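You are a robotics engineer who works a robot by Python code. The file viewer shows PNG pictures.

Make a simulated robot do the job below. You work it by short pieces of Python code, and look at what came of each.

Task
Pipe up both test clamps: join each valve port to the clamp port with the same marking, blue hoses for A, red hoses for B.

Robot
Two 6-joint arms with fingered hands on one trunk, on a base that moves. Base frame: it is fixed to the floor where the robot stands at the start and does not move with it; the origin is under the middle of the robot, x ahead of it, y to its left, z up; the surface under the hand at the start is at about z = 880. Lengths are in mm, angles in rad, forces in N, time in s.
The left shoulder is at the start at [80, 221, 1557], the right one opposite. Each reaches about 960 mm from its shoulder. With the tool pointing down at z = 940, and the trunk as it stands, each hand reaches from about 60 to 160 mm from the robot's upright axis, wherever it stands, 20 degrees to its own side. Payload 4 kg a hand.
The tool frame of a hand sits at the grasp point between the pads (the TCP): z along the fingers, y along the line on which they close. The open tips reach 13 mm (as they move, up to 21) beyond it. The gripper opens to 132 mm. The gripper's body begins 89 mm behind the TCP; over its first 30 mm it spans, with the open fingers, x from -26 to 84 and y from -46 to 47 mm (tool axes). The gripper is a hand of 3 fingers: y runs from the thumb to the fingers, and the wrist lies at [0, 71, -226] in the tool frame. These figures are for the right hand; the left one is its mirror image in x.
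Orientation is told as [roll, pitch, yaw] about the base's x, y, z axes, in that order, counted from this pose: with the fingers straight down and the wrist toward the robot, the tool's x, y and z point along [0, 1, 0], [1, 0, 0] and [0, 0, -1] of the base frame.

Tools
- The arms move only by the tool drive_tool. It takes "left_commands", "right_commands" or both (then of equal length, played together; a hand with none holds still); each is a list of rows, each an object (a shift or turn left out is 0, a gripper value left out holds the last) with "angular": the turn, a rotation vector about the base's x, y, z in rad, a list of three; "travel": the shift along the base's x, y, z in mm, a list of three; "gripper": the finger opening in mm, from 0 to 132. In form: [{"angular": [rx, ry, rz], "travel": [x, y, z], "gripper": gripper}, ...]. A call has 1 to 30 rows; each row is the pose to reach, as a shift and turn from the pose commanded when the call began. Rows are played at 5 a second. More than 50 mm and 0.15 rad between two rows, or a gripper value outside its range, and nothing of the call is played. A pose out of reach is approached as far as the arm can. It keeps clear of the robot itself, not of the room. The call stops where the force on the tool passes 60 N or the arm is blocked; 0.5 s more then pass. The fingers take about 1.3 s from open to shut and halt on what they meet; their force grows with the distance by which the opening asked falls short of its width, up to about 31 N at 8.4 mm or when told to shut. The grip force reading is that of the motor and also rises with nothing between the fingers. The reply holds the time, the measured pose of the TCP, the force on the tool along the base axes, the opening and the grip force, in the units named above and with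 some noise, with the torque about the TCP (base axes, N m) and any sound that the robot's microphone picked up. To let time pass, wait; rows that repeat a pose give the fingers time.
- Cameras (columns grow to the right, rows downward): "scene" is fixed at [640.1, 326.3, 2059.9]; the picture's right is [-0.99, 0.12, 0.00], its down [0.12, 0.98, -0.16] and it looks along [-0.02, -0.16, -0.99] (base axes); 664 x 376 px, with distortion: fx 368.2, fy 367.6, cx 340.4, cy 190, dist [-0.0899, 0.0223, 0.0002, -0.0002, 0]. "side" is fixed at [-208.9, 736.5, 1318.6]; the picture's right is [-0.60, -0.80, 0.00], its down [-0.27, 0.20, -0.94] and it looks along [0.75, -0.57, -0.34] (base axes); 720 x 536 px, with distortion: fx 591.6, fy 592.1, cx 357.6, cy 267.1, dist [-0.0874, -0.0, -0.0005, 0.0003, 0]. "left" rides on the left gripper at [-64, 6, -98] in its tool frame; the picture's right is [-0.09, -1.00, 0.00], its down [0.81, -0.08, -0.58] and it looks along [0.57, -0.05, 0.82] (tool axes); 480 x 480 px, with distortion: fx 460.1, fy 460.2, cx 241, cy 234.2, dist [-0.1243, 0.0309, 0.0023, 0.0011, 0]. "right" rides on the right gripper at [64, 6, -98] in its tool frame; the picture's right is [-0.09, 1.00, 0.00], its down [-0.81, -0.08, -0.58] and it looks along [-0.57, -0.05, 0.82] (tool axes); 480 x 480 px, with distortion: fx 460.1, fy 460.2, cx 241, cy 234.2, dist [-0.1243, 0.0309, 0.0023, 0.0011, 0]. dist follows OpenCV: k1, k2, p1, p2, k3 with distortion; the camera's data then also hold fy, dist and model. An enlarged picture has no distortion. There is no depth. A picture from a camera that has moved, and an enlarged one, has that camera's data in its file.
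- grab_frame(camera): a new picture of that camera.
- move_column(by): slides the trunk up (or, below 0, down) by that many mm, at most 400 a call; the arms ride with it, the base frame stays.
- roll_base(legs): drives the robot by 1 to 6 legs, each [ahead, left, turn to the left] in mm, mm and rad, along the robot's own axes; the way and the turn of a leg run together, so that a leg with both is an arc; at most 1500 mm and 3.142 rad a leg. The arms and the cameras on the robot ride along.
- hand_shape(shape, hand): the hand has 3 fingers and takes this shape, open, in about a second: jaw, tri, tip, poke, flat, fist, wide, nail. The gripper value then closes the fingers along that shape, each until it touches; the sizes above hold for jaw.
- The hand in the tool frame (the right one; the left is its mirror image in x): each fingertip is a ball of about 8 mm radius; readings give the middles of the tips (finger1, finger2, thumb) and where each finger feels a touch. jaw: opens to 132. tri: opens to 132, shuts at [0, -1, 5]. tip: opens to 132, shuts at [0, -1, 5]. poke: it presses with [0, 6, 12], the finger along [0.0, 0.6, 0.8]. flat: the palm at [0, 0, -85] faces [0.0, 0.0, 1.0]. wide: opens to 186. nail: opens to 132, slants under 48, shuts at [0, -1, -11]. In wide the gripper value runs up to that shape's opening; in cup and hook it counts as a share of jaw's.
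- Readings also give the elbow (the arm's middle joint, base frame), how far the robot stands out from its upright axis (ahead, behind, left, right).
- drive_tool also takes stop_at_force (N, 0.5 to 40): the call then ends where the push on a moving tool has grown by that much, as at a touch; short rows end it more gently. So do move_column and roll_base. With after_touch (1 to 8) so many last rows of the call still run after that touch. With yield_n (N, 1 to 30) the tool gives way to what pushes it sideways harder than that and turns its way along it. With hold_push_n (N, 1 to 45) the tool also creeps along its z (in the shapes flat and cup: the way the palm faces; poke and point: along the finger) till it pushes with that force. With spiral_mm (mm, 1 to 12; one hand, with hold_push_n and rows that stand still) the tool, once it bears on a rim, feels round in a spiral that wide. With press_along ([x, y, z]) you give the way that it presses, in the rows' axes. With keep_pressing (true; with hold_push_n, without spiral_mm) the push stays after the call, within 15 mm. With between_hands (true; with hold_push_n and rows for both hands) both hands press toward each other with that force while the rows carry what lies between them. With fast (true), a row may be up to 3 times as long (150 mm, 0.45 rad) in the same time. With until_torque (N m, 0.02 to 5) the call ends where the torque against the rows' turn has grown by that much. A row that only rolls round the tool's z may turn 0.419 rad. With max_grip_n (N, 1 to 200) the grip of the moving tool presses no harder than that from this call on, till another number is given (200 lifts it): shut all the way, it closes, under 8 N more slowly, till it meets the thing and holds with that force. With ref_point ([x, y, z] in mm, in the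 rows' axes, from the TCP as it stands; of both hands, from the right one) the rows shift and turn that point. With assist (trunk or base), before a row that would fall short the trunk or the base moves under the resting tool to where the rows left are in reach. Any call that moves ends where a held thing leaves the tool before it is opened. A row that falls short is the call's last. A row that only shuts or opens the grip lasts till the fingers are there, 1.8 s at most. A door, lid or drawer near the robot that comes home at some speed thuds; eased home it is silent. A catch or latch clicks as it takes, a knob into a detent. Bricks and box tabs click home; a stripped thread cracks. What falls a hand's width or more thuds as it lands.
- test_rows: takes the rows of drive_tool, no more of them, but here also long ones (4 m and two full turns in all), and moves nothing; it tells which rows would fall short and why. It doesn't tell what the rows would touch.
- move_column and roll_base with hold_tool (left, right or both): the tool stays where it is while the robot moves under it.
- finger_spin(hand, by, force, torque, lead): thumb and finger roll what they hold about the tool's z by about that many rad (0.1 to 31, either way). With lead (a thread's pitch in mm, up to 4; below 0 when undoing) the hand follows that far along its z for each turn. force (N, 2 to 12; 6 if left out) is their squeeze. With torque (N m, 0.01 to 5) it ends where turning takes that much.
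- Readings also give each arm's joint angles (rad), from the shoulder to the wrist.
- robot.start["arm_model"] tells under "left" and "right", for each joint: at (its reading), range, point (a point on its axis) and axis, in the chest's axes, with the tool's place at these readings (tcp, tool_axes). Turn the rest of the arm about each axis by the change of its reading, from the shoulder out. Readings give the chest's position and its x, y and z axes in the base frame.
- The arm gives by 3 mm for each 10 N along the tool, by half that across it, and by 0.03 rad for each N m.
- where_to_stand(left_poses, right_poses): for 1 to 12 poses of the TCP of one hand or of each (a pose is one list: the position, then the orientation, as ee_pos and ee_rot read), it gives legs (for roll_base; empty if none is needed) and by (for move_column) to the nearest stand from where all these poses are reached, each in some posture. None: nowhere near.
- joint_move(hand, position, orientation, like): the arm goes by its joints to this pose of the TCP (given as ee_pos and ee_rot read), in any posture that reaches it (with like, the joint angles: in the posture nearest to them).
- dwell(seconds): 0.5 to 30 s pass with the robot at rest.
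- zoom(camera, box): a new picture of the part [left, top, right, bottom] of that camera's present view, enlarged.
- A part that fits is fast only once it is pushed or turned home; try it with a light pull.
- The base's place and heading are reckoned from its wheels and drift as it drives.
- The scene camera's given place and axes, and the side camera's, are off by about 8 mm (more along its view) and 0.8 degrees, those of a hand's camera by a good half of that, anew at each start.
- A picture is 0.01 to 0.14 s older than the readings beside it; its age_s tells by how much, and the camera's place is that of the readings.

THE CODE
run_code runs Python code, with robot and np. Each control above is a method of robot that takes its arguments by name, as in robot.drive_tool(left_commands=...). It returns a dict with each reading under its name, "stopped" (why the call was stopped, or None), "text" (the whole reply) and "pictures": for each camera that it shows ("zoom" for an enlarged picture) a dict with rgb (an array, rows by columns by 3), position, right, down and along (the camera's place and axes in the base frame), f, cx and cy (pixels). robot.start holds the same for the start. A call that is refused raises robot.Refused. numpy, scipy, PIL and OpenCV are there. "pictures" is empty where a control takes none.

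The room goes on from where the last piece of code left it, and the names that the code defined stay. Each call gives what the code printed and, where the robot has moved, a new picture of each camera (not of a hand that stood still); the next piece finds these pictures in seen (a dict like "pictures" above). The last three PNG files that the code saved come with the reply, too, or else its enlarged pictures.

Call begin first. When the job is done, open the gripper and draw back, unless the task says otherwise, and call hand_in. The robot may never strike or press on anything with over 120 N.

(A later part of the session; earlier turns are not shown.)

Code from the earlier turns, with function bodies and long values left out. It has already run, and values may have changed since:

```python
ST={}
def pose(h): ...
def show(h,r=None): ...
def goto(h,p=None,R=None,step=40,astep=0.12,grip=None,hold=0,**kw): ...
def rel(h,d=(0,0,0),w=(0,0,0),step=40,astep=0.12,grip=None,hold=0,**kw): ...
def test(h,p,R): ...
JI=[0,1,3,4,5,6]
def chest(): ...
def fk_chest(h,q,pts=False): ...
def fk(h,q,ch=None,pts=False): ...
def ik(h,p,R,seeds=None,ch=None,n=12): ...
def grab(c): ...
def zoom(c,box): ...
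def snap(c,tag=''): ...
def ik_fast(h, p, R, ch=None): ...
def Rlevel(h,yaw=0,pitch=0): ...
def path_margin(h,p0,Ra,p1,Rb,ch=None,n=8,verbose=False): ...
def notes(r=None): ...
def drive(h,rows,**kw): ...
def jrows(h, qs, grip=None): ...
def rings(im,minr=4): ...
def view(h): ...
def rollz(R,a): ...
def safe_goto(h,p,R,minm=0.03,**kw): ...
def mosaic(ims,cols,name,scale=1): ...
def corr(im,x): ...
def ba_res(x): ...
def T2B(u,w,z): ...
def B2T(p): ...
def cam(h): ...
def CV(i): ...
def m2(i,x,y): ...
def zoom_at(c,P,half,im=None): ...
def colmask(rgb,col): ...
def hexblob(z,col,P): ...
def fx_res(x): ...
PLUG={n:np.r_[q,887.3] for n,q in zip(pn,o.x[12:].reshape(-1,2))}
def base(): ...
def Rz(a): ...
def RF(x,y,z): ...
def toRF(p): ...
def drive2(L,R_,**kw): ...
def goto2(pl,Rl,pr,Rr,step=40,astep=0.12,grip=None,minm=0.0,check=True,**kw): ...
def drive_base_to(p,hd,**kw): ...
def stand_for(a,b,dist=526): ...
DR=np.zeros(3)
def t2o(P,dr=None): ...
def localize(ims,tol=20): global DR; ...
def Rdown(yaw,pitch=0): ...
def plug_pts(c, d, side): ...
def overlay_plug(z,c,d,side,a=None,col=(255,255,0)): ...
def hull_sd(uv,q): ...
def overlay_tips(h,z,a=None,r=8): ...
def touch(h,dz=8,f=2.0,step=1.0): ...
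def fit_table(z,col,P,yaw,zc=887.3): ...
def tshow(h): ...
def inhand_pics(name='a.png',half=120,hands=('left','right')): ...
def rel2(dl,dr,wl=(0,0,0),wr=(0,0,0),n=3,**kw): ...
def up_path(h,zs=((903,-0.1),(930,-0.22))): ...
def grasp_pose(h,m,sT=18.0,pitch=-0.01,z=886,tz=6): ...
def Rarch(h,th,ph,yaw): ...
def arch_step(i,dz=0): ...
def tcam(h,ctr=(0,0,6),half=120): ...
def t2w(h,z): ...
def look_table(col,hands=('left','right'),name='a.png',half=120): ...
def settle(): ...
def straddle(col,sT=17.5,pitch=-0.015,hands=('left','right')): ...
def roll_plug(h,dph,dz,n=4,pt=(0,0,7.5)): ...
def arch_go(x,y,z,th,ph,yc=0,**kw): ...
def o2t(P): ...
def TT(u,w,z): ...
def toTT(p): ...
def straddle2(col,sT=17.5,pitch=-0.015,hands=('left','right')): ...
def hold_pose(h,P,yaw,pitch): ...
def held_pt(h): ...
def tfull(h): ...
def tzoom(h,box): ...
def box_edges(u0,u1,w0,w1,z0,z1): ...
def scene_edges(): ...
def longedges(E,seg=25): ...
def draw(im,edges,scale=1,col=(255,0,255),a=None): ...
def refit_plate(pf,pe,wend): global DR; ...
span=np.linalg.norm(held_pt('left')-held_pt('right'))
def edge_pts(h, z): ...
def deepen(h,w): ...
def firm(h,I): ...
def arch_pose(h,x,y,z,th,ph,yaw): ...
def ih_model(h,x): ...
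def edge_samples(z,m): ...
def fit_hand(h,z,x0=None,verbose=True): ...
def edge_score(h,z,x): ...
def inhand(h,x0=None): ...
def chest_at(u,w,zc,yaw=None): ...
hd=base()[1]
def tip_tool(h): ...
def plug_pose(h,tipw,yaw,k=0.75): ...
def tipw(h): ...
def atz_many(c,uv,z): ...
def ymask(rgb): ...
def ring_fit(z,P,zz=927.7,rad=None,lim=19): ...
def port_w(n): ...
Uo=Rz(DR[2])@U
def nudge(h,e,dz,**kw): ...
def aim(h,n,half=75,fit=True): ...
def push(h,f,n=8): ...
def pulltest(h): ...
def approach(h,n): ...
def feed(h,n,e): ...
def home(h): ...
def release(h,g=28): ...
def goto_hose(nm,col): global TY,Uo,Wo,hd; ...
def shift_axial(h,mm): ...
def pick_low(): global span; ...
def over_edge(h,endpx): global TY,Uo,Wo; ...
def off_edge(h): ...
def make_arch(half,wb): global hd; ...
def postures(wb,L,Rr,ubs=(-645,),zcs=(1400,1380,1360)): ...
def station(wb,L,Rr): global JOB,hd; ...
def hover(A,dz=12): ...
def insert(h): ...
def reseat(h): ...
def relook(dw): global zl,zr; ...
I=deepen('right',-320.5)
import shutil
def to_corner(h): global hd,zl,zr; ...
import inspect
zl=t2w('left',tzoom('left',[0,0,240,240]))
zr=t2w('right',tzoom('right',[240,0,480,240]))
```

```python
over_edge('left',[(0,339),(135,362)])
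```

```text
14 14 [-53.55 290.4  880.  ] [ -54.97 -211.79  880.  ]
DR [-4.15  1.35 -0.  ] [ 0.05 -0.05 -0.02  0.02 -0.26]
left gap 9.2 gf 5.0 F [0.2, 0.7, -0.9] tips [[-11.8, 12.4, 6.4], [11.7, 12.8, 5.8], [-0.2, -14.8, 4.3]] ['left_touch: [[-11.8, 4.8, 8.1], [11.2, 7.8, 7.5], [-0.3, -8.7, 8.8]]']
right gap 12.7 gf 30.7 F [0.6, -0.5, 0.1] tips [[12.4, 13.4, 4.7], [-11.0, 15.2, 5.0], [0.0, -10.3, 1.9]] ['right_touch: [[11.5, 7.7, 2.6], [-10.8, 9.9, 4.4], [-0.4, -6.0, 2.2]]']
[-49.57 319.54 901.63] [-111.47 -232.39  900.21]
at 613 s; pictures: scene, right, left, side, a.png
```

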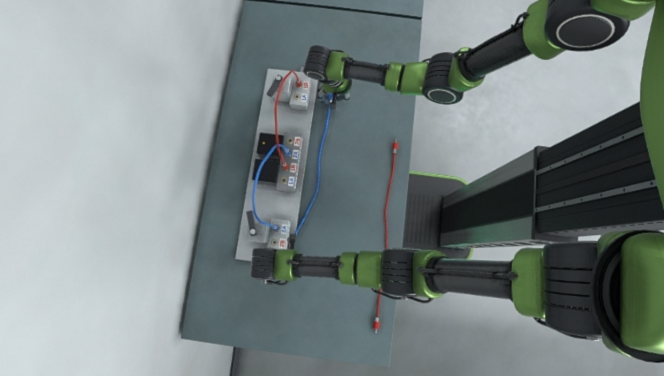

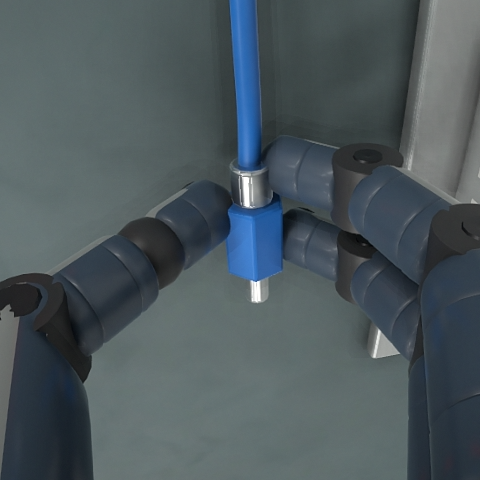

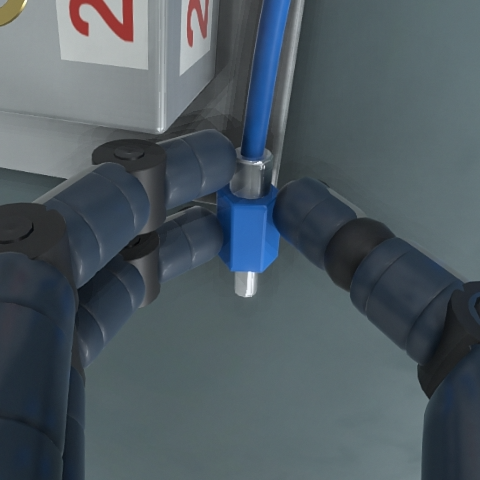

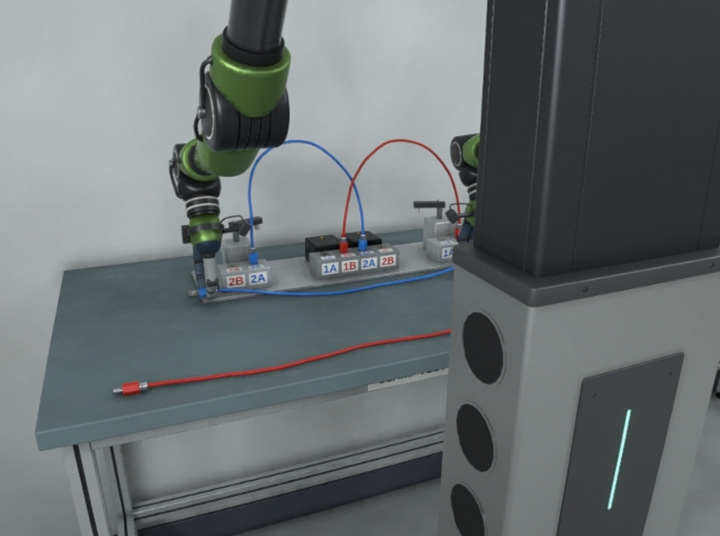

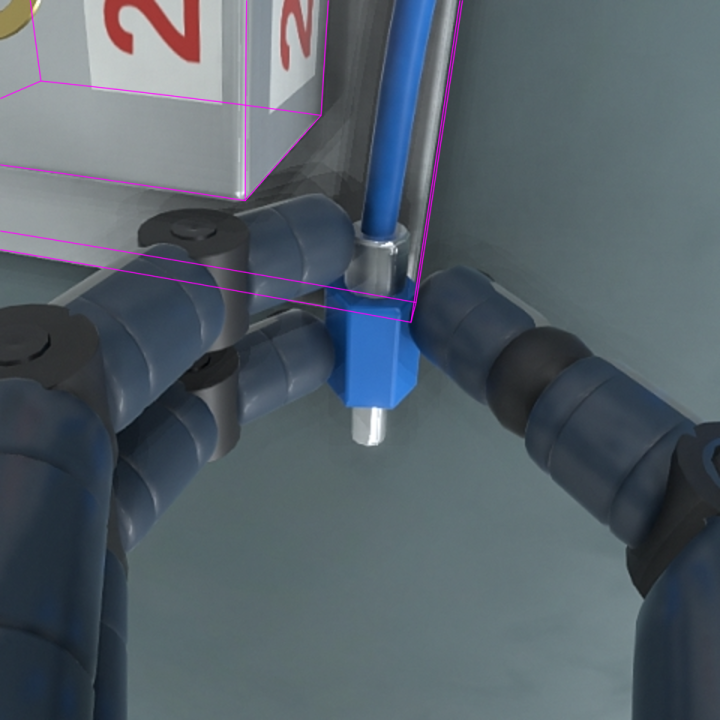

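```python
I=deepen('left',319.5); firm('left',I)
```

```text
> stopped in row 7 (left hand): the force on the tool changed by as much as was asked; the commanded pose now lies on the row's line, as far along as the tool got
STOPPED stopped in row 7 (left hand): the force on the tool changed by as much as was asked; the commanded pose now lies on the row's line, as far along as the tool got
left pos [792.2 339.6 905.4] rot [-0.005, -0.188, -0.261] F [-0.3, 0.1, 1.2] T [0.01, 0.0, 0.03] gap 9.7 gf 5.1 stopped None
left gap 9.7 gf 5.1 F [-0.3, 0.1, 1.2] tips [[-11.8, 12.4, 6.4], [11.7, 12.8, 5.8], [-0.2, -14.8, 4.3]] ['left_touch: [[-12.4, 5.8, 6.7], [11.4, 8.0, 8.0], [0.1, -9.1, 9.0]]']
[-52.57 320.69 898.03]
905.0 left gap 10.3 gf 3.1 F [0.6, 1.1, 4.6] tips [[-12.0, 10.6, 6.5], [11.6, 13.5, 5.5], [0.0, -15.8, 3.8]] ['left_touch: [[-12.3, 4.2, 6.6], [10.6, 7.5, 8.1], [0.3, -10.7, 6.6]]']
904.8 left gap 10.3 gf 2.6 F [0.7, 1.5, 6.2] tips [[-11.6, 12.3, 5.7], [11.6, 13.5, 5.5], [0.0, -15.8, 3.8]] ['left_touch: [[-12.0, 4.6, 7.1], [10.8, 7.7, 7.4], [0.1, -10.4, 7.2]]']
902.7 left gap 10.6 gf 3.4 F [-0.1, 0.7, 8.5] tips [[-11.6, 12.3, 5.7], [11.6, 13.5, 5.5], [0.5, -14.9, 3.8]] ['left_touch: [[-11.9, 5.8, 6.9], [10.3, 8.9, 7.1], [0.0, -9.0, 6.0]]']
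902.2 left gap 10.5 gf 3.1 F [0.8, 0.2, 8.3] tips [[-11.6, 12.3, 5.7], [11.6, 13.5, 5.5], [0.5, -14.9, 3.8]] ['left_touch: [[-11.1, 6.1, 6.2], [10.5, 9.2, 8.2], [0.4, -9.1, 3.7]]']
900.3 left gap 10.4 gf 2.4 F [1.6, 1.4, 8.0] tips [[-12.1, 12.0, 4.9], [11.6, 13.5, 5.5], [0.4, -16.3, 5.1]] ['left_touch: [[-11.7, 6.9, 9.2], [11.0, 8.9, 7.5], [-0.6, -8.6, 1.3]]']
900.2 left gap 11.9 gf 3.0 F [1.5, 1.4, 9.3] tips [[-12.1, 12.0, 4.9], [11.6, 13.5, 5.5], [0.5, -16.4, 3.5]] ['left_touch: [[-12.3, 8.2, 10.6], [10.8, 9.4, 8.9], [0.0, -8.8, 1.6]]']
left gap 13.3 gf 31.0 F [1.1, -1.7, 5.9] tips [[-12.1, 12.0, 4.9], [11.6, 13.1, 5.0], [-0.4, -12.3, 0.8]] ['left_touch: [[-11.3, 8.3, 5.9], [10.9, 9.3, 6.3], [-1.0, -7.5, 1.3]]']
left pos [794.5 339.  907.2] rot [-0.002, -0.193, -0.26] F [-0.1, -0.2, -0.2] T [0.02, 0.02, 0.01] gap 13.2 gf 30.7 stopped None
left gap 13.2 gf 30.7 F [-0.1, -0.2, -0.2] tips [[-12.1, 12.0, 4.9], [11.6, 13.1, 5.0], [0.4, -12.0, 1.9]] ['left_touch: [[-13.2, 6.7, 3.6], [10.1, 7.6, 4.2], [-0.7, -7.4, 1.6]]']
at 629 s; pictures: scene, left, side, a.png
```

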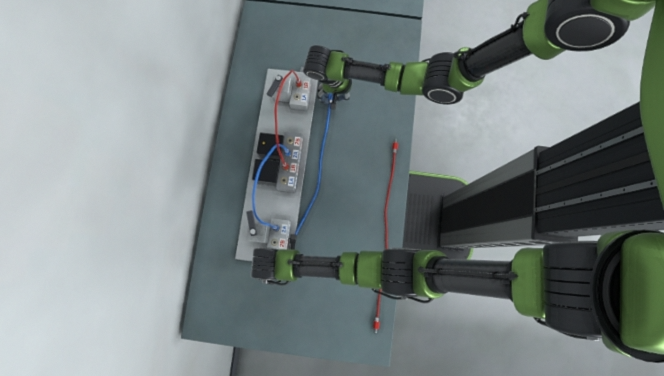

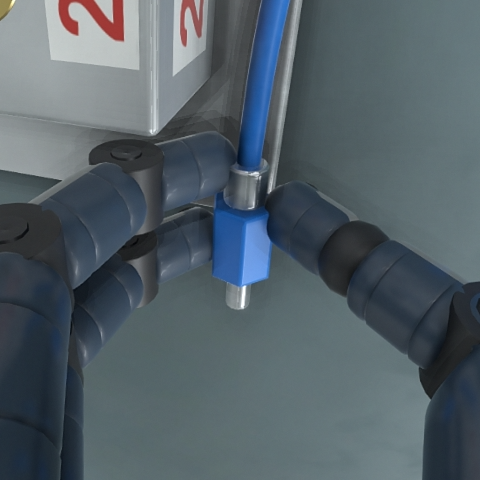

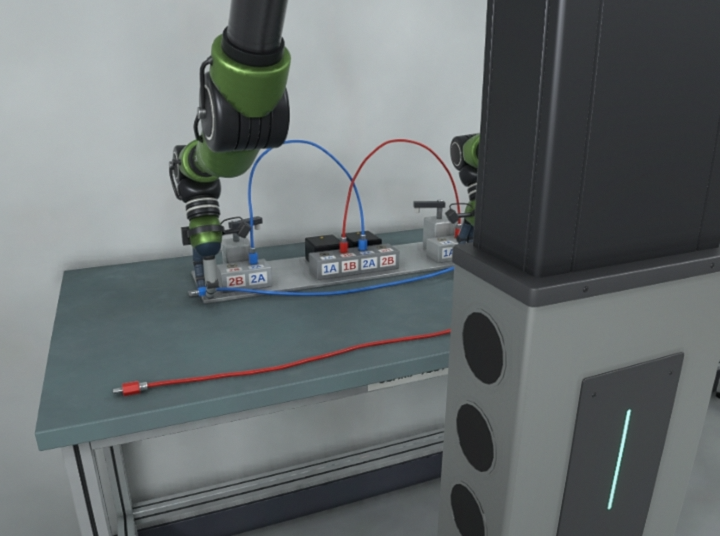

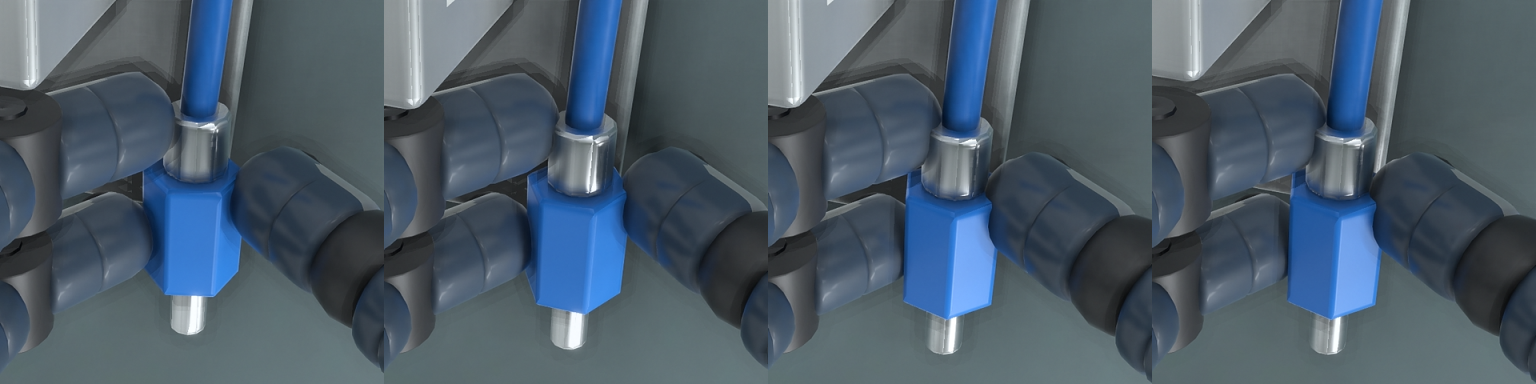

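```python
off_edge('left'); print(make_arch(142,0))
for wb in (-77,-130,-180,-230):
    print('wb',wb); postures(wb,(66,-0.3),(-219,-0.28),ubs=(-645,-670),zcs=(1383,))
print(JI)
for h in ('left','right'): print([ (j['range']) for j in robot.start['arm_model'][h]['joints']] if 'joints' in robot.start['arm_model'][h] else robot.start['arm_model'][h])
```

```text
left gap 13.2 gf 31.2 F [0.6, 0.1, 0.1] tips [[-12.1, 12.0, 4.9], [11.6, 13.1, 5.0], [0.4, -12.0, 1.9]] ['left_touch: [[-12.0, 7.1, 3.7], [11.1, 9.4, 5.0], [-0.4, -6.8, 0.9]]']
right gap 12.7 gf 31.0 F [-1.3, -1.2, -0.1] tips [[12.4, 13.4, 4.7], [-11.0, 15.2, 5.0], [0.0, -10.3, 1.9]] ['right_touch: [[11.5, 8.1, 2.3], [-11.3, 10.2, 5.2], [-0.1, -6.3, 2.1]]']
base [87.2, 200.1, -0.26] None
[513.01 259.2  908.5 ] [ 512.01 -294.47  904.5 ]
(930, 0.1) 13.2 12.7 30.8 30.8
(965, 0.3) 13.2 12.7 31.4 31.2
(1000, 0.6) 13.2 12.7 31.1 31.0
(1030, 0.95) 13.2 12.7 30.9 31.1
(1040, 1.3) 13.2 12.7 30.9 30.9
(1040, 1.5707963267948966) 13.2 12.7 30.8 30.7
left [5.59 1.06 1.58] tilt y,z deg [-1.51  1.47] spin 1.8 score 0.91
right [-5.71  1.47  2.13] tilt y,z deg [-0.79  2.69] spin 1.1 score 0.92
True
wb -77
-645 1383 [([0.15, -0.02, 1.55, 1.56, -1.15, -0.01], [-198.0, 200.0, 957.0]), ([-0.22, -0.12, 1.65, 1.63, -0.2, -0.04], [-239.0, -225.0, 957.0])]
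-670 1383 [([0.14, 0.05, 1.47, 1.57, -1.14, -0.02], [-198.0, 200.0, 957.0]), ([-0.2, -0.06, 1.59, 1.63, -0.21, -0.04], [-239.0, -225.0, 957.0])]
wb -130
-645 1383 [([0.29, 0.01, 1.51, 1.56, -1.29, -0.02], [-197.0, 200.0, 957.0]), ([-0.37, -0.08, 1.61, 1.81, -0.05, -0.22], [-239.0, -225.0, 957.0])]
-670 1383 [([0.27, 0.08, 1.44, 1.56, -1.27, -0.03], [-198.0, 200.0, 957.0]), ([-0.34, -0.02, 1.54, 1.78, -0.08, -0.2], [-239.0, -225.0, 957.0])]
wb -180
-645 1383 [([0.41, 0.06, 1.46, 1.55, -1.41, -0.03], [-197.0, 200.0, 957.0]), ([-0.49, -0.02, 1.55, -1.77, -0.08, -2.92], [-239.0, -225.0, 957.0])]
-670 1383 [([0.38, 0.12, 1.38, 1.56, -1.38, -0.04], [-197.0, 200.0, 957.0]), ([-0.46, 0.04, 1.48, -2.04, -0.05, -2.65], [-239.0, -225.0, 957.0])]
wb -230
-645 1383 [([0.52, 0.12, 1.38, 1.55, -1.51, -0.04], [-197.0, 199.0, 957.0]), ([-0.61, 0.05, 1.47, -1.7, -0.19, -2.98], [-239.0, -226.0, 956.0])]
-670 1383 [([0.49, 0.19, 1.3, 1.55, -1.49, -0.06], [-197.0, 199.0, 957.0]), ([-0.57, 0.11, 1.4, -1.8, -0.16, -2.88], [-239.0, -226.0, 956.0])]
[0, 1, 3, 4, 5, 6]
{'at': [0.0, 0.63914, 0.0, 0.99047, 0.0, -1.82509, -0.00017], 'range': [[-1.8675, 1.8675], [-1.15192, 2.16421], [0.0, 0.0], [0.03491, 2.56563], [-2.86234, 2.86234], [-2.00713, 2.00713], [-3.00197, 3.00197]], 'point': [[73.7, 220.9, 104.0], [74.1, 220.9, 0.4], [141.6, 220.9, -89.6], [329.3, 220.9, -276.9], [440.9, 220.9, -308.0], [673.0, 220.9, -293.4], [659.7, 220.9, -362.1]], 'axis': [[-0.0038, 0.0, 1.0], [0.0, -1.0, 0.0], [0.0, 0.0, 0.0], [0.0, -1.0, 0.0], [-0.998, 0.0, -0.0626], [0.0, -1.0, 0.0], [0.1905, 0.0, 0.9817]], 'slides': [False, False, False, False, False, False, False], 'tcp': [720.6, 220.9, -525.0], 'tool_axes': [[0.0001, 1.0, 0.0], [0.8745, -0.0001, 0.4851], [0.4851, -0.0001, -0.8745]]}
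{'at': [0.02758, 0.8299, 0.0, 0.50021, -0.01972, -2.02563, -0.02985], 'range': [[-1.8675, 1.8675], [-1.15192, 2.16421], [0.0, 0.0], [0.03491, 2.56563], [-2.86234, 2.86234], [-2.00713, 2.00713], [-3.00197, 3.00197]], 'point': [[73.7, -220.8, 104.0], [74.1, -220.8, 0.4], [157.4, -223.0, -75.2], [377.1, -229.1, -223.5], [474.6, -231.8, -286.1], [700.6, -238.0, -340.7], [655.9, -238.0, -394.6]], 'axis': [[0.0038, 0.0, -1.0], [-0.0275, -0.9996, -0.0001], [0.0, 0.0, 0.0], [-0.0275, -0.9996, -0.0001], [0.9717, -0.0268, -0.2347], [-0.0229, -0.9996, 0.019], [-0.6381, 0.0, -0.7699]], 'slides': [False, False, False, False, False, False, False], 'tcp': [631.2, -238.0, -566.7], 'tool_axes': [[0.0, 1.0, 0.0], [1.0, 0.0, 0.0061], [0.0061, 0.0, -1.0]]}
at 645 s; pictures: scene, right, left, side, a.png
```

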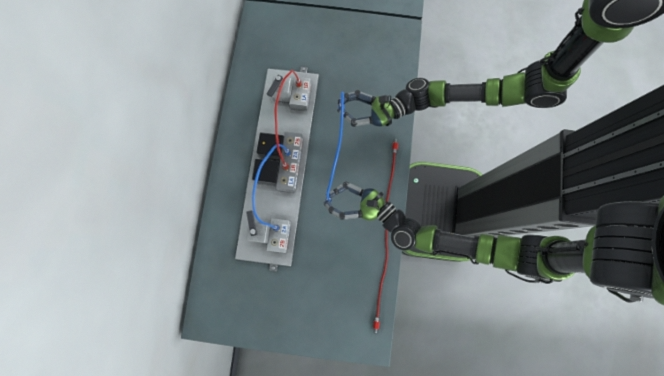

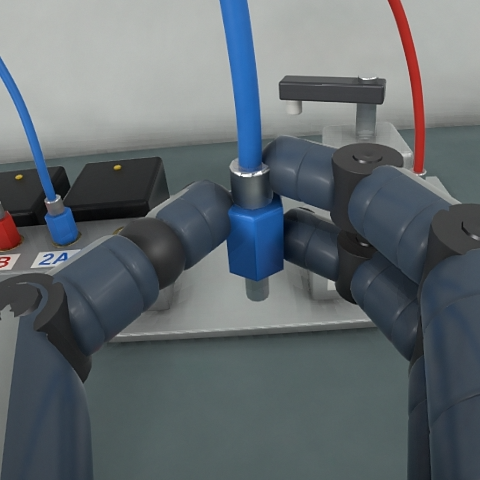

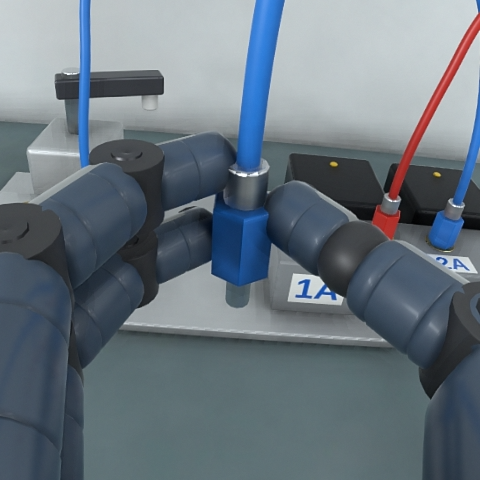

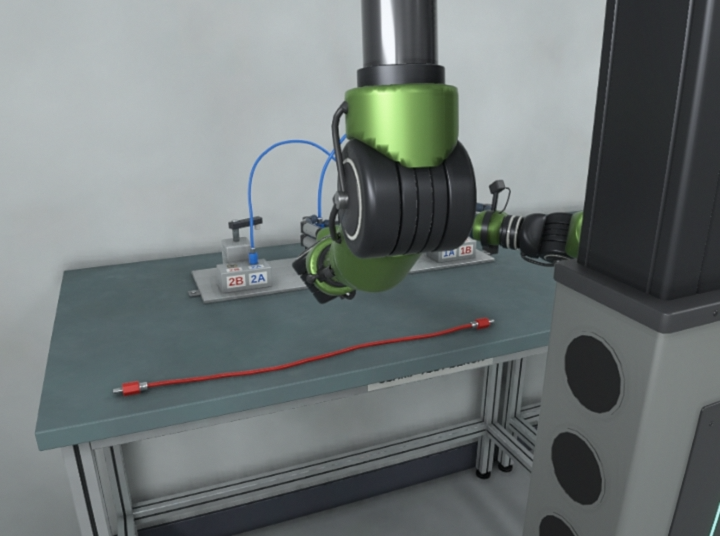

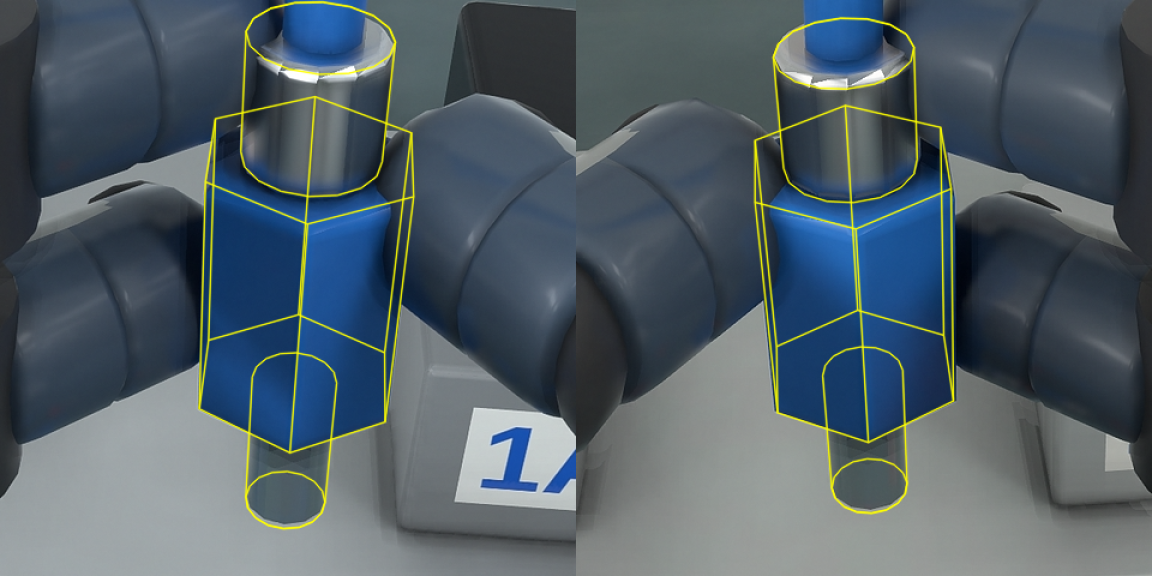

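```python
postures(-20,(66,-0.3),(-219,-0.28),zcs=(1383,))
A=station(-20,('v1A',-0.3),('c1A',-0.28))
show('left');show('right'); print(ST['left_joints'] if 'left_joints' in ST else [k for k in ST])
```

```text
-645 1383 [([-0.0, -0.03, 1.56, 1.57, -1.0, -0.01], [-198.0, 200.0, 957.0]), ([-0.05, -0.14, 1.67, 1.6, -0.37, -0.02], [-239.0, -225.0, 957.0])]
base [131.0, 163.9, -0.262] None
None [133.1, 161.5, 1382.4]
left [6.68 1.09 2.64] tilt y,z deg [-1.84  1.91] spin 1.4 score 0.89
left v1A ring [ -5.16  69.89 935.85] scale 1.025 q 0.75 err u,w,z [ 42.04 -11.92 -38.56]
right [-5.35  1.56  1.78] tilt y,z deg [-0.64  2.12] spin 1.2 score 0.86
right c1A ring [  -6.02 -214.66  935.28] scale 1.02 q 0.77 err u,w,z [ 42.89 -10.99 -38.83]
left pos [ 733.7  107.6 1006.1] rot [-1.551, -0.029, 1.009] F [-0.2, 0.4, -0.8] T [-0.01, 0.01, 0.01] gap 13.3 gf 31.0 stopped None
right pos [ 660.4 -165.8 1004.5] rot [1.539, -0.014, -2.107] F [-0.1, 0.3, 0.5] T [-0.03, -0.03, 0.0] gap 12.8 gf 31.0 stopped None
['stopped', 'text', 'clock', 'left_ee_pos', 'left_ee_rot', 'left_contact_force', 'left_wrist_torque', 'left_finger_gap', 'left_grip_force', 'left_shape', 'left_fingertips', 'left_joint angles', 'left_elbow', 'right_ee_pos', 'right_ee_rot', 'right_contact_force', 'right_wrist_torque', 'right_finger_gap', 'right_grip_force', 'right_shape', 'right_fingertips', 'right_joint angles', 'right_elbow', 'trunk travel left (down, up)', 'robot x, y, heading', 'stands out', 'chest position', 'chest axes', 'arm_model', 'right hand out of reach, approached as far as the arm can', "right joints allow a turn about the tool's z of", 'left_mean force', 'right_mean force', "left joints allow a turn about the tool's z of", 'stopped in row 4 (left hand)', 'right_touch', 'stopped in row 6 (right hand)', 'left_touch',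 'stopped in row 7 (left hand)', 'stopped in row 7 (right hand)', 'stopped in row 3 (right hand)', 'stopped in row 5 (left hand)', 'heard', 'stopped in row 5 (right hand)', 'stopped in row 8 (left hand)', 'stopped in row 8 (right hand)', 'stopped in row 2 (right hand)', 'left_still pressing with', 'stopped in row 12 (left hand)', 'stopped in row 13 (right hand)', 'stopped in row 6 (left hand)', 'stopped in row 9 (left hand)', 'stopped in row 14 (left hand)']
at 655 s; pictures: scene, right, left, side, a.png
```

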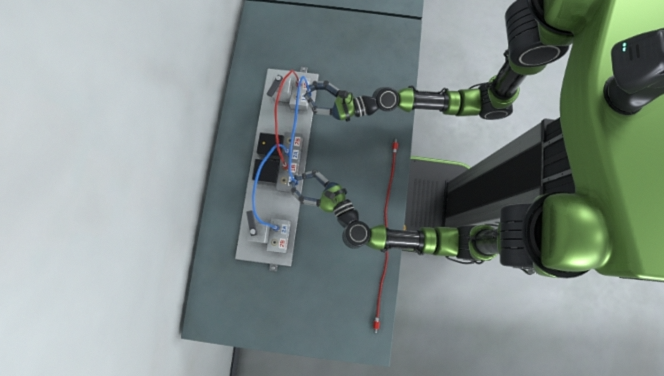

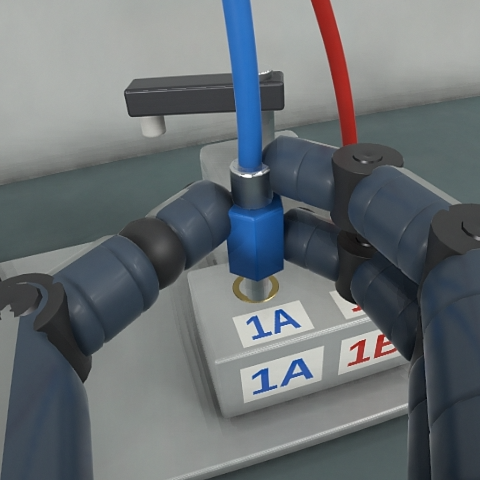

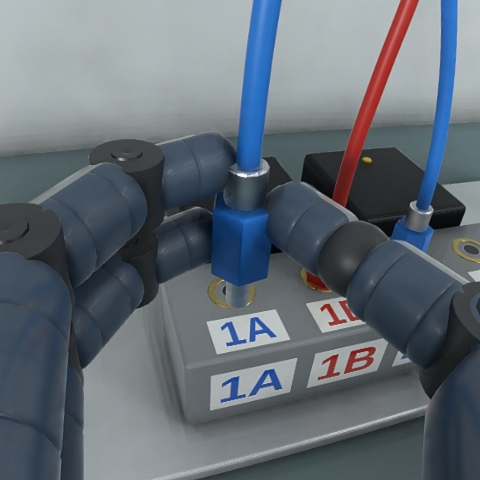

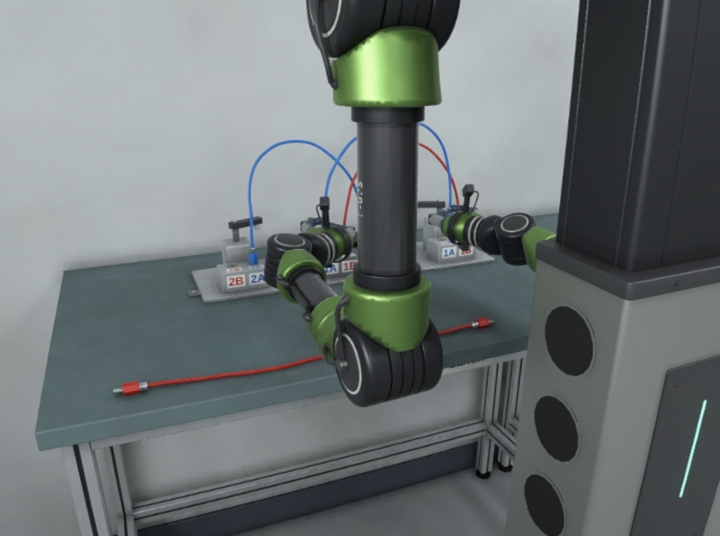

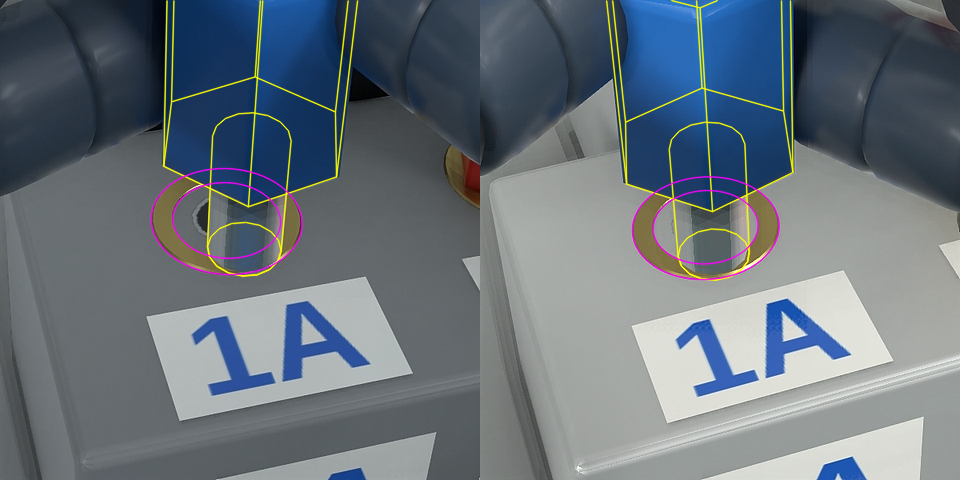

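```python
A=hover(A,10)
```

```text
left pos [773.3  84.1 978.1] rot [-1.545, -0.035, 1.01] F [0.1, -0.2, -0.5] T [-0.01, 0.0, -0.01] gap 13.3 gf 30.9 stopped None
right pos [ 699.2 -189.4  974.8] rot [1.547, -0.011, -2.118] F [0.9, -0.4, -0.6] T [0.02, -0.02, -0.01] gap 12.8 gf 31.2 stopped None
left [6.7  1.11 2.63] tilt y,z deg [-1.87  1.94] spin 1.3 score 0.9
left v1A ring [ -2.77  68.92 932.75] scale 1.011 q 0.95 err u,w,z [  0.21  -0.71 -13.63]
right [-4.92  1.54  1.25] tilt y,z deg [-0.88  2.82] spin 1.3 score 0.92
right c1A ring [  -3.21 -215.99  933.45] scale 1.018 q 0.96 err u,w,z [  2.03   0.22 -11.42]
at 659 s; pictures: scene, right, left, side, a.png
```

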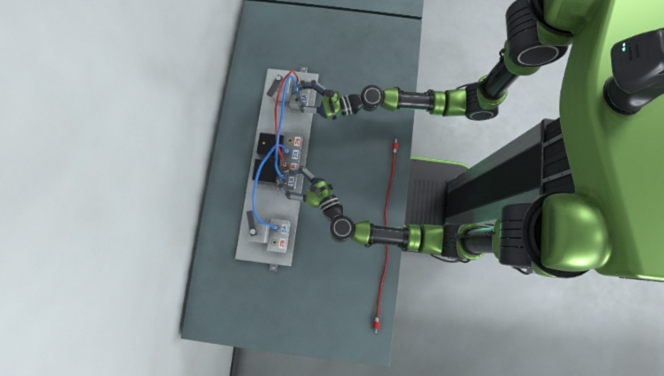

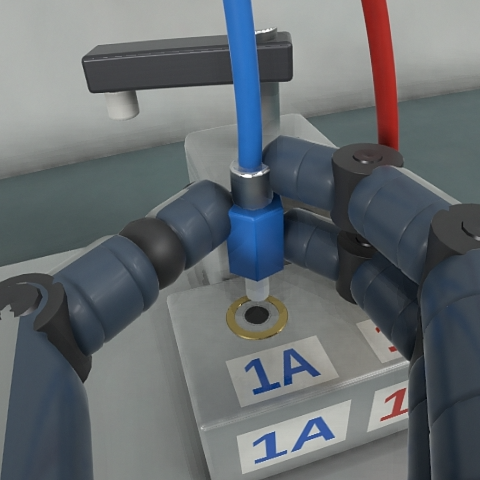

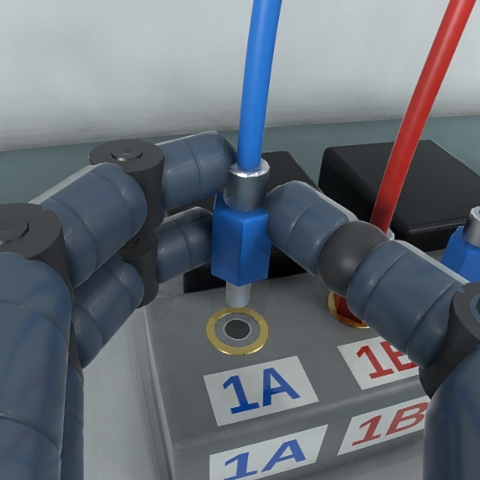

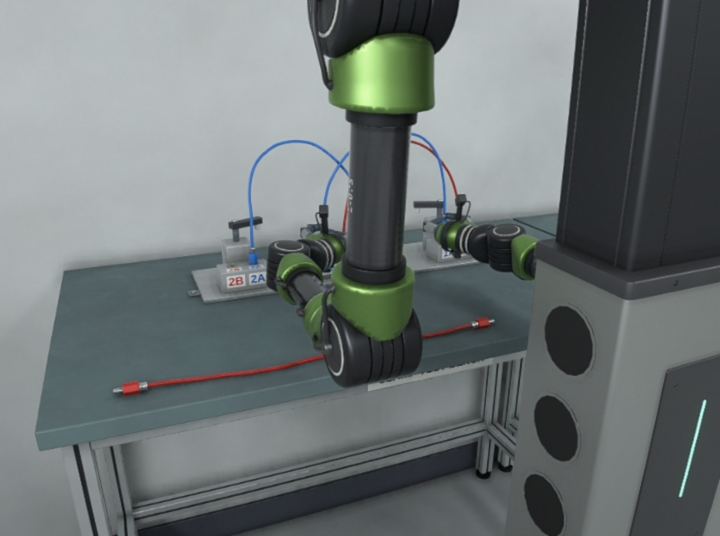

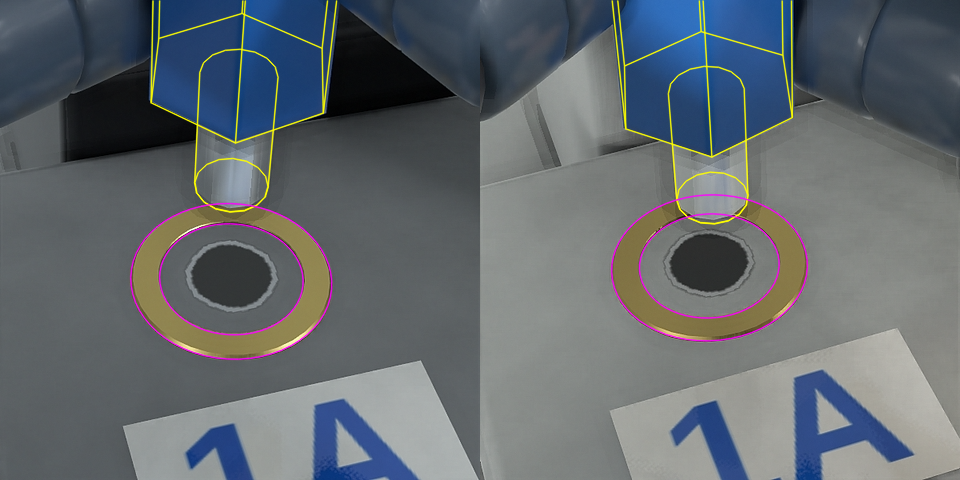

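```python
if insert('left'): reseat('left')
```

```text
left [6.76 1.1  2.7 ] tilt y,z deg [-1.87  1.91] spin 1.4 score 0.92
left v1A ring [ -2.78  68.93 932.76] scale 1.011 q 0.95 err u,w,z [  0.15  -0.69 -13.56]
left [6.29 1.13 2.33] tilt y,z deg [-1.88  1.51] spin 1.3 score 0.92
left v1A ring [ -3.35  69.98 932.53] scale 1.013 q 0.92 err u,w,z [ 0.16 -0.49 -5.27]
  > stopped in row 12 (left hand): the force on the tool changed by as much as was asked; the commanded pose now lies on the row's line, as far along as the tool got
STOPPED stopped in row 12 (left hand): the force on the tool changed by as much as was asked; the commanded pose now lies on the row's line, as far along as the tool got
left pos [773.6  83.  960.8] rot [-1.545, -0.035, 1.01] F [0.8, -0.9, 0.4] T [-0.01, -0.01, 0.0] gap 13.2 gf 31.1 stopped None
left v1A ring [ -3.15  68.8  932.2 ] scale 1.013 q 0.72 err u,w,z [-0.3   0.01  2.7 ]
8 N: z 954.3 F [1.5, -0.2, 7.5] T [-0.02, -0.02, 0.0] [0.56, -0.71, 3.36] ['left_touch: [[-12.2, 7.1, 4.0], [11.5, 8.0, 4.6], [0.2, -6.7, 3.0]]'] None
  > heard: snap
17 N: z 947.5 F [-0.7, 1.0, 15.2] T [-0.01, -0.02, 0.01] [-0.25, -0.44, 10.78] ['left_touch: [[-12.6, 7.3, 3.2], [11.6, 9.0, 5.7], [-0.7, -6.3, 1.5]]'] None
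pull: z 947.5 948.3 948.8 F [-0.6, -1.1, -5.2] None
relaxed 948.4 [-1.0, -1.1, 3.2]
done True
16 N: z 949.0 F [-1.5, -0.6, 14.2] T [-0.03, -0.02, -0.02] [-1.22, 0.0, 10.81] ['left_touch: [[-12.5, 6.8, 4.0], [13.0, 8.3, 5.6], [0.4, -7.7, 2.3]]'] None
reseated 949.2 [-0.2, 0.0, 0.8]
at 675 s; pictures: scene, left, side, a.png
```

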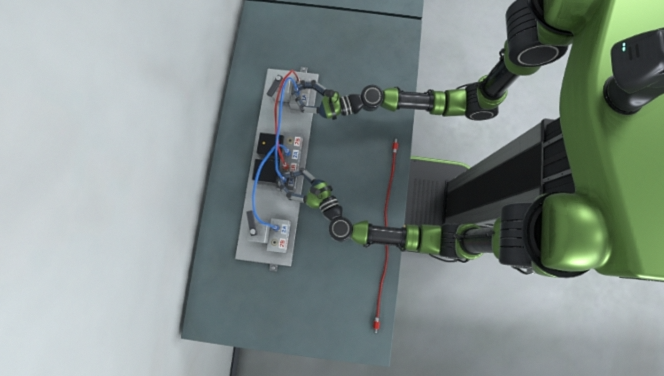

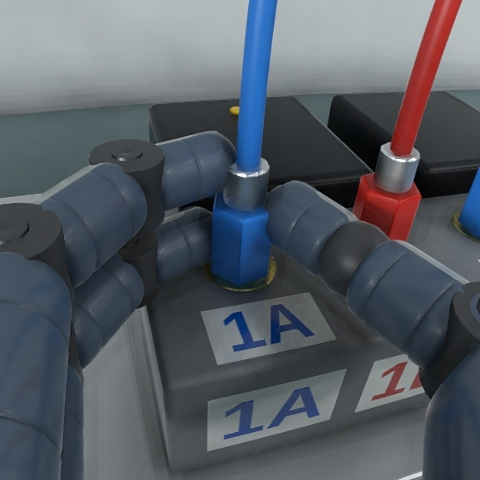

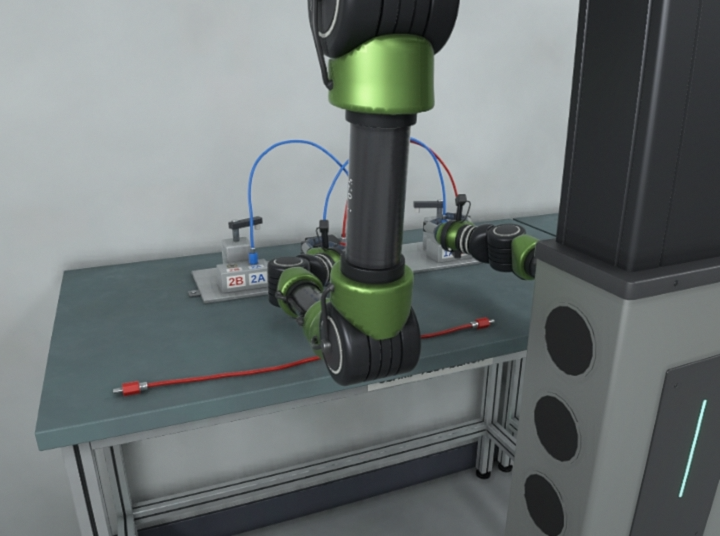

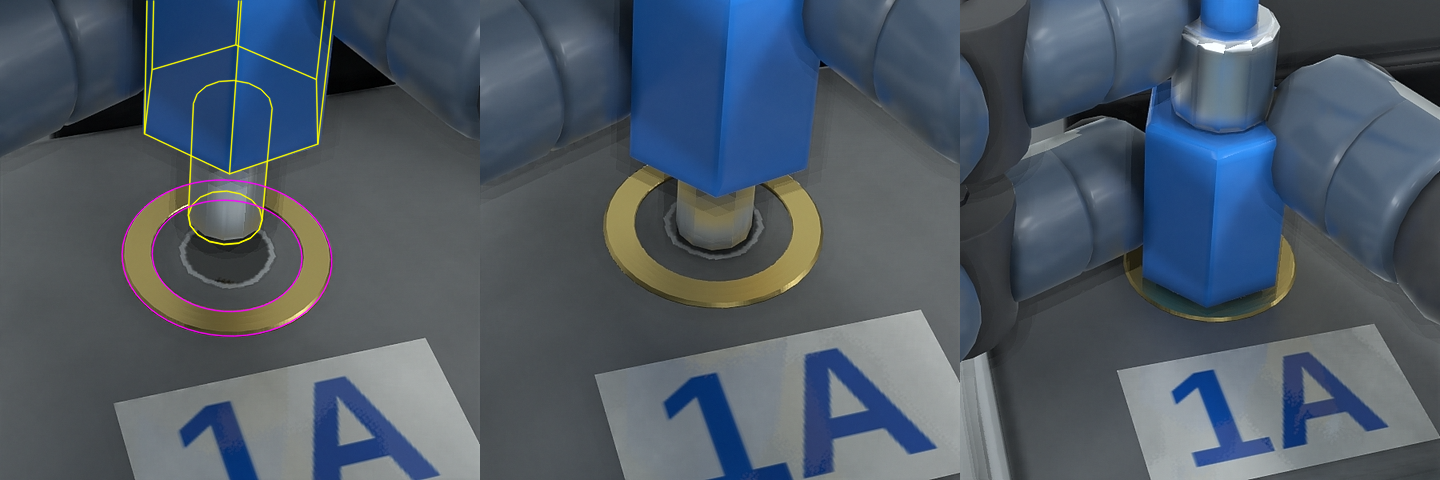

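```python
if insert('right'): reseat('right')
```

```text
right [-4.98  1.55  1.33] tilt y,z deg [-0.83  2.78] spin 1.3 score 0.91
right c1A ring [  -4.4  -215.17  933.67] scale 1.019 q 0.96 err u,w,z [  1.99   0.48 -11.55]
right [-5.09  1.53  1.48] tilt y,z deg [-0.83  2.7 ] spin 1.5 score 0.91
right c1A ring [  -3.1  -214.29  933.82] scale 1.024 q 0.95 err u,w,z [ 0.67 -0.03 -4.98]
right [-5.08  1.54  1.45] tilt y,z deg [-0.82  2.7 ] spin 1.4 score 0.91
right c1A ring [  -3.14 -214.34  933.8 ] scale 1.024 q 0.95 err u,w,z [ 0.75 -0.06 -5.01]
right [-5.06  1.54  1.44] tilt y,z deg [-0.82  2.72] spin 1.4 score 0.91
right c1A ring [  -3.82 -214.24  933.33] scale 1.019 q 0.91 err u,w,z [-0.43 -0.4  -5.  ]
  > stopped in row 14 (right hand): the force on the tool changed by as much as was asked; the commanded pose now lies on the row's line, as far along as the tool got
STOPPED stopped in row 14 (right hand): the force on the tool changed by as much as was asked; the commanded pose now lies on the row's line, as far along as the tool got
right pos [ 703.  -188.9  956.7] rot [1.547, -0.011, -2.118] F [-0.2, -0.8, -1.7] T [0.02, 0.01, -0.03] gap 12.7 gf 31.0 stopped None
right c1A ring [  -2.53 -214.54  932.08] scale 1.012 q 0.83 err u,w,z [-0.95  0.26  5.45]
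8 N: z 954.0 F [-0.9, -0.9, 7.9] T [-0.03, -0.01, -0.02] [-0.16, -0.51, 5.08] ['right_touch: [[12.5, 8.7, 3.2], [-11.3, 9.4, 5.4], [-0.5, -5.1, 2.3]]'] None
  > heard: snap
17 N: z 948.5 F [-0.5, -0.4, 15.5] T [-0.16, 0.12, -0.01] [-0.58, -0.5, 11.66] ['right_touch: [[11.6, 8.2, 3.1], [-12.0, 10.9, 4.8], [0.3, -5.3, 1.8]]'] None
pull: z 948.5 949.0 948.9 F [-0.7, 0.4, -5.3] None
relaxed 948.6 [0.9, -0.2, 2.2]
done True
16 N: z 947.5 F [-0.8, -0.6, 15.6] T [-0.14, 0.18, 0.02] [-0.62, -0.48, 13.16] ['right_touch: [[11.8, 8.1, 2.8], [-11.5, 11.1, 5.3], [0.7, -4.5, 2.2]]'] None
reseated 948.4 [0.6, 0.7, -0.4]
at 694 s; pictures: scene, right, side, a.png
```

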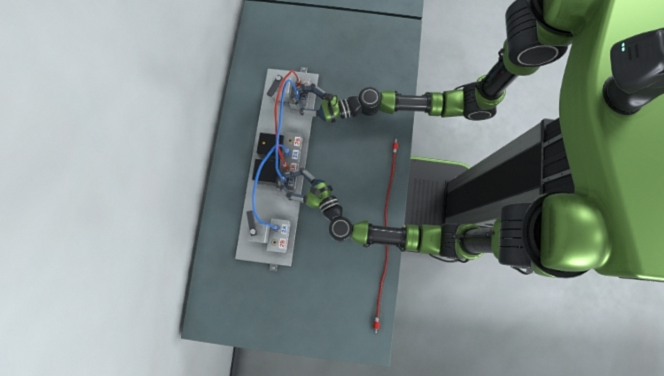

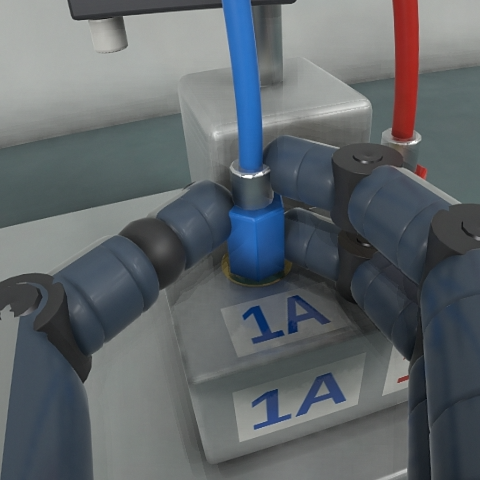

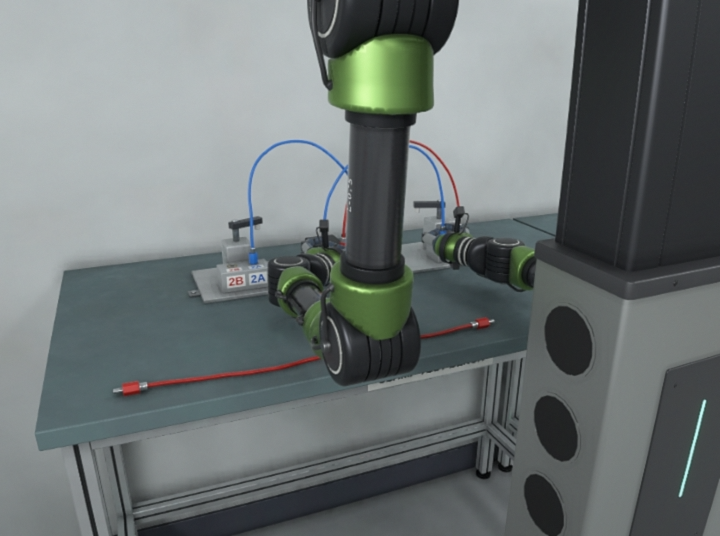

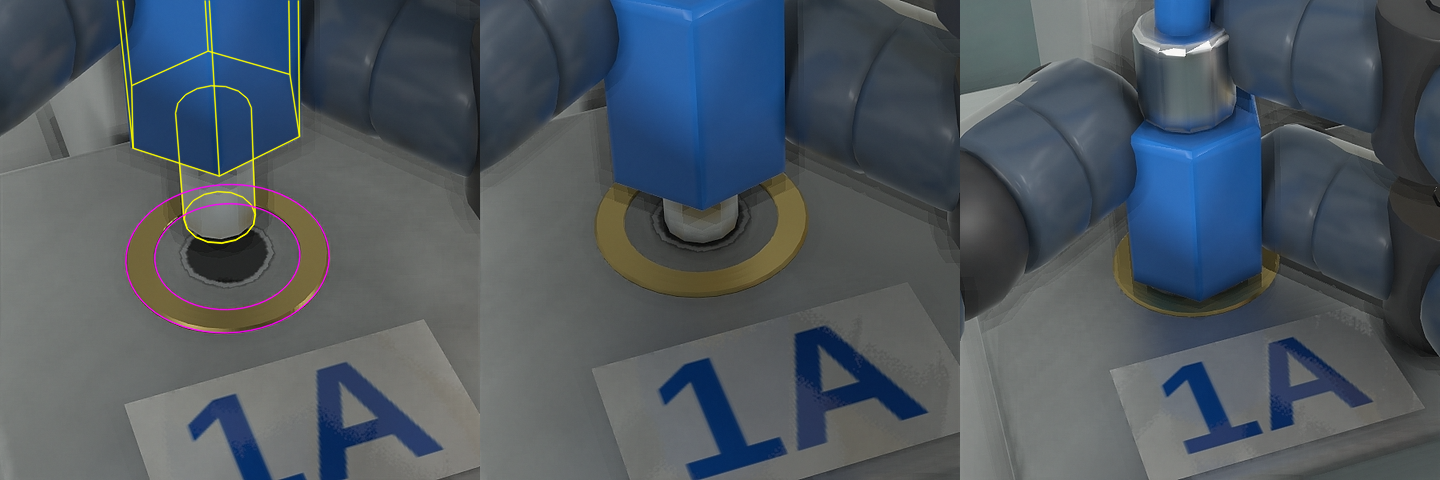

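```python
release('left',26); release('right',26)
print(PLUG)
```

```text
left pos [707.4 124.1 976.1] rot [-1.541, -0.031, 1.01] F [-0.2, -0.3, 0.8] T [-0.02, 0.01, -0.03] gap 25.8 gf 0.0 stopped None
right pos [ 632.4 -148.   978.1] rot [1.544, -0.01, -2.116] F [-0.5, -0.8, 0.1] T [-0.01, 0.01, 0.03] gap 24.6 gf 0.0 stopped None
{'b1L': array([782.65, 522.91, 887.3 ]), 'b1R': array([612.03, -32.07, 887.3 ]), 'b2L': array([575.37, 243.38, 887.3 ]), 'b2R': array([ 427.  , -320.23,  887.3 ]), 'r1L': array([598.59,  98.33, 887.3 ]), 'r1R': array([ 448.95, -464.48,  887.3 ]), 'r2L': array([554.34, 563.7 , 887.3 ]), 'r2R': array([405.58,   1.31, 887.3 ])}
at 706 s; pictures: scene, right, left, side
```

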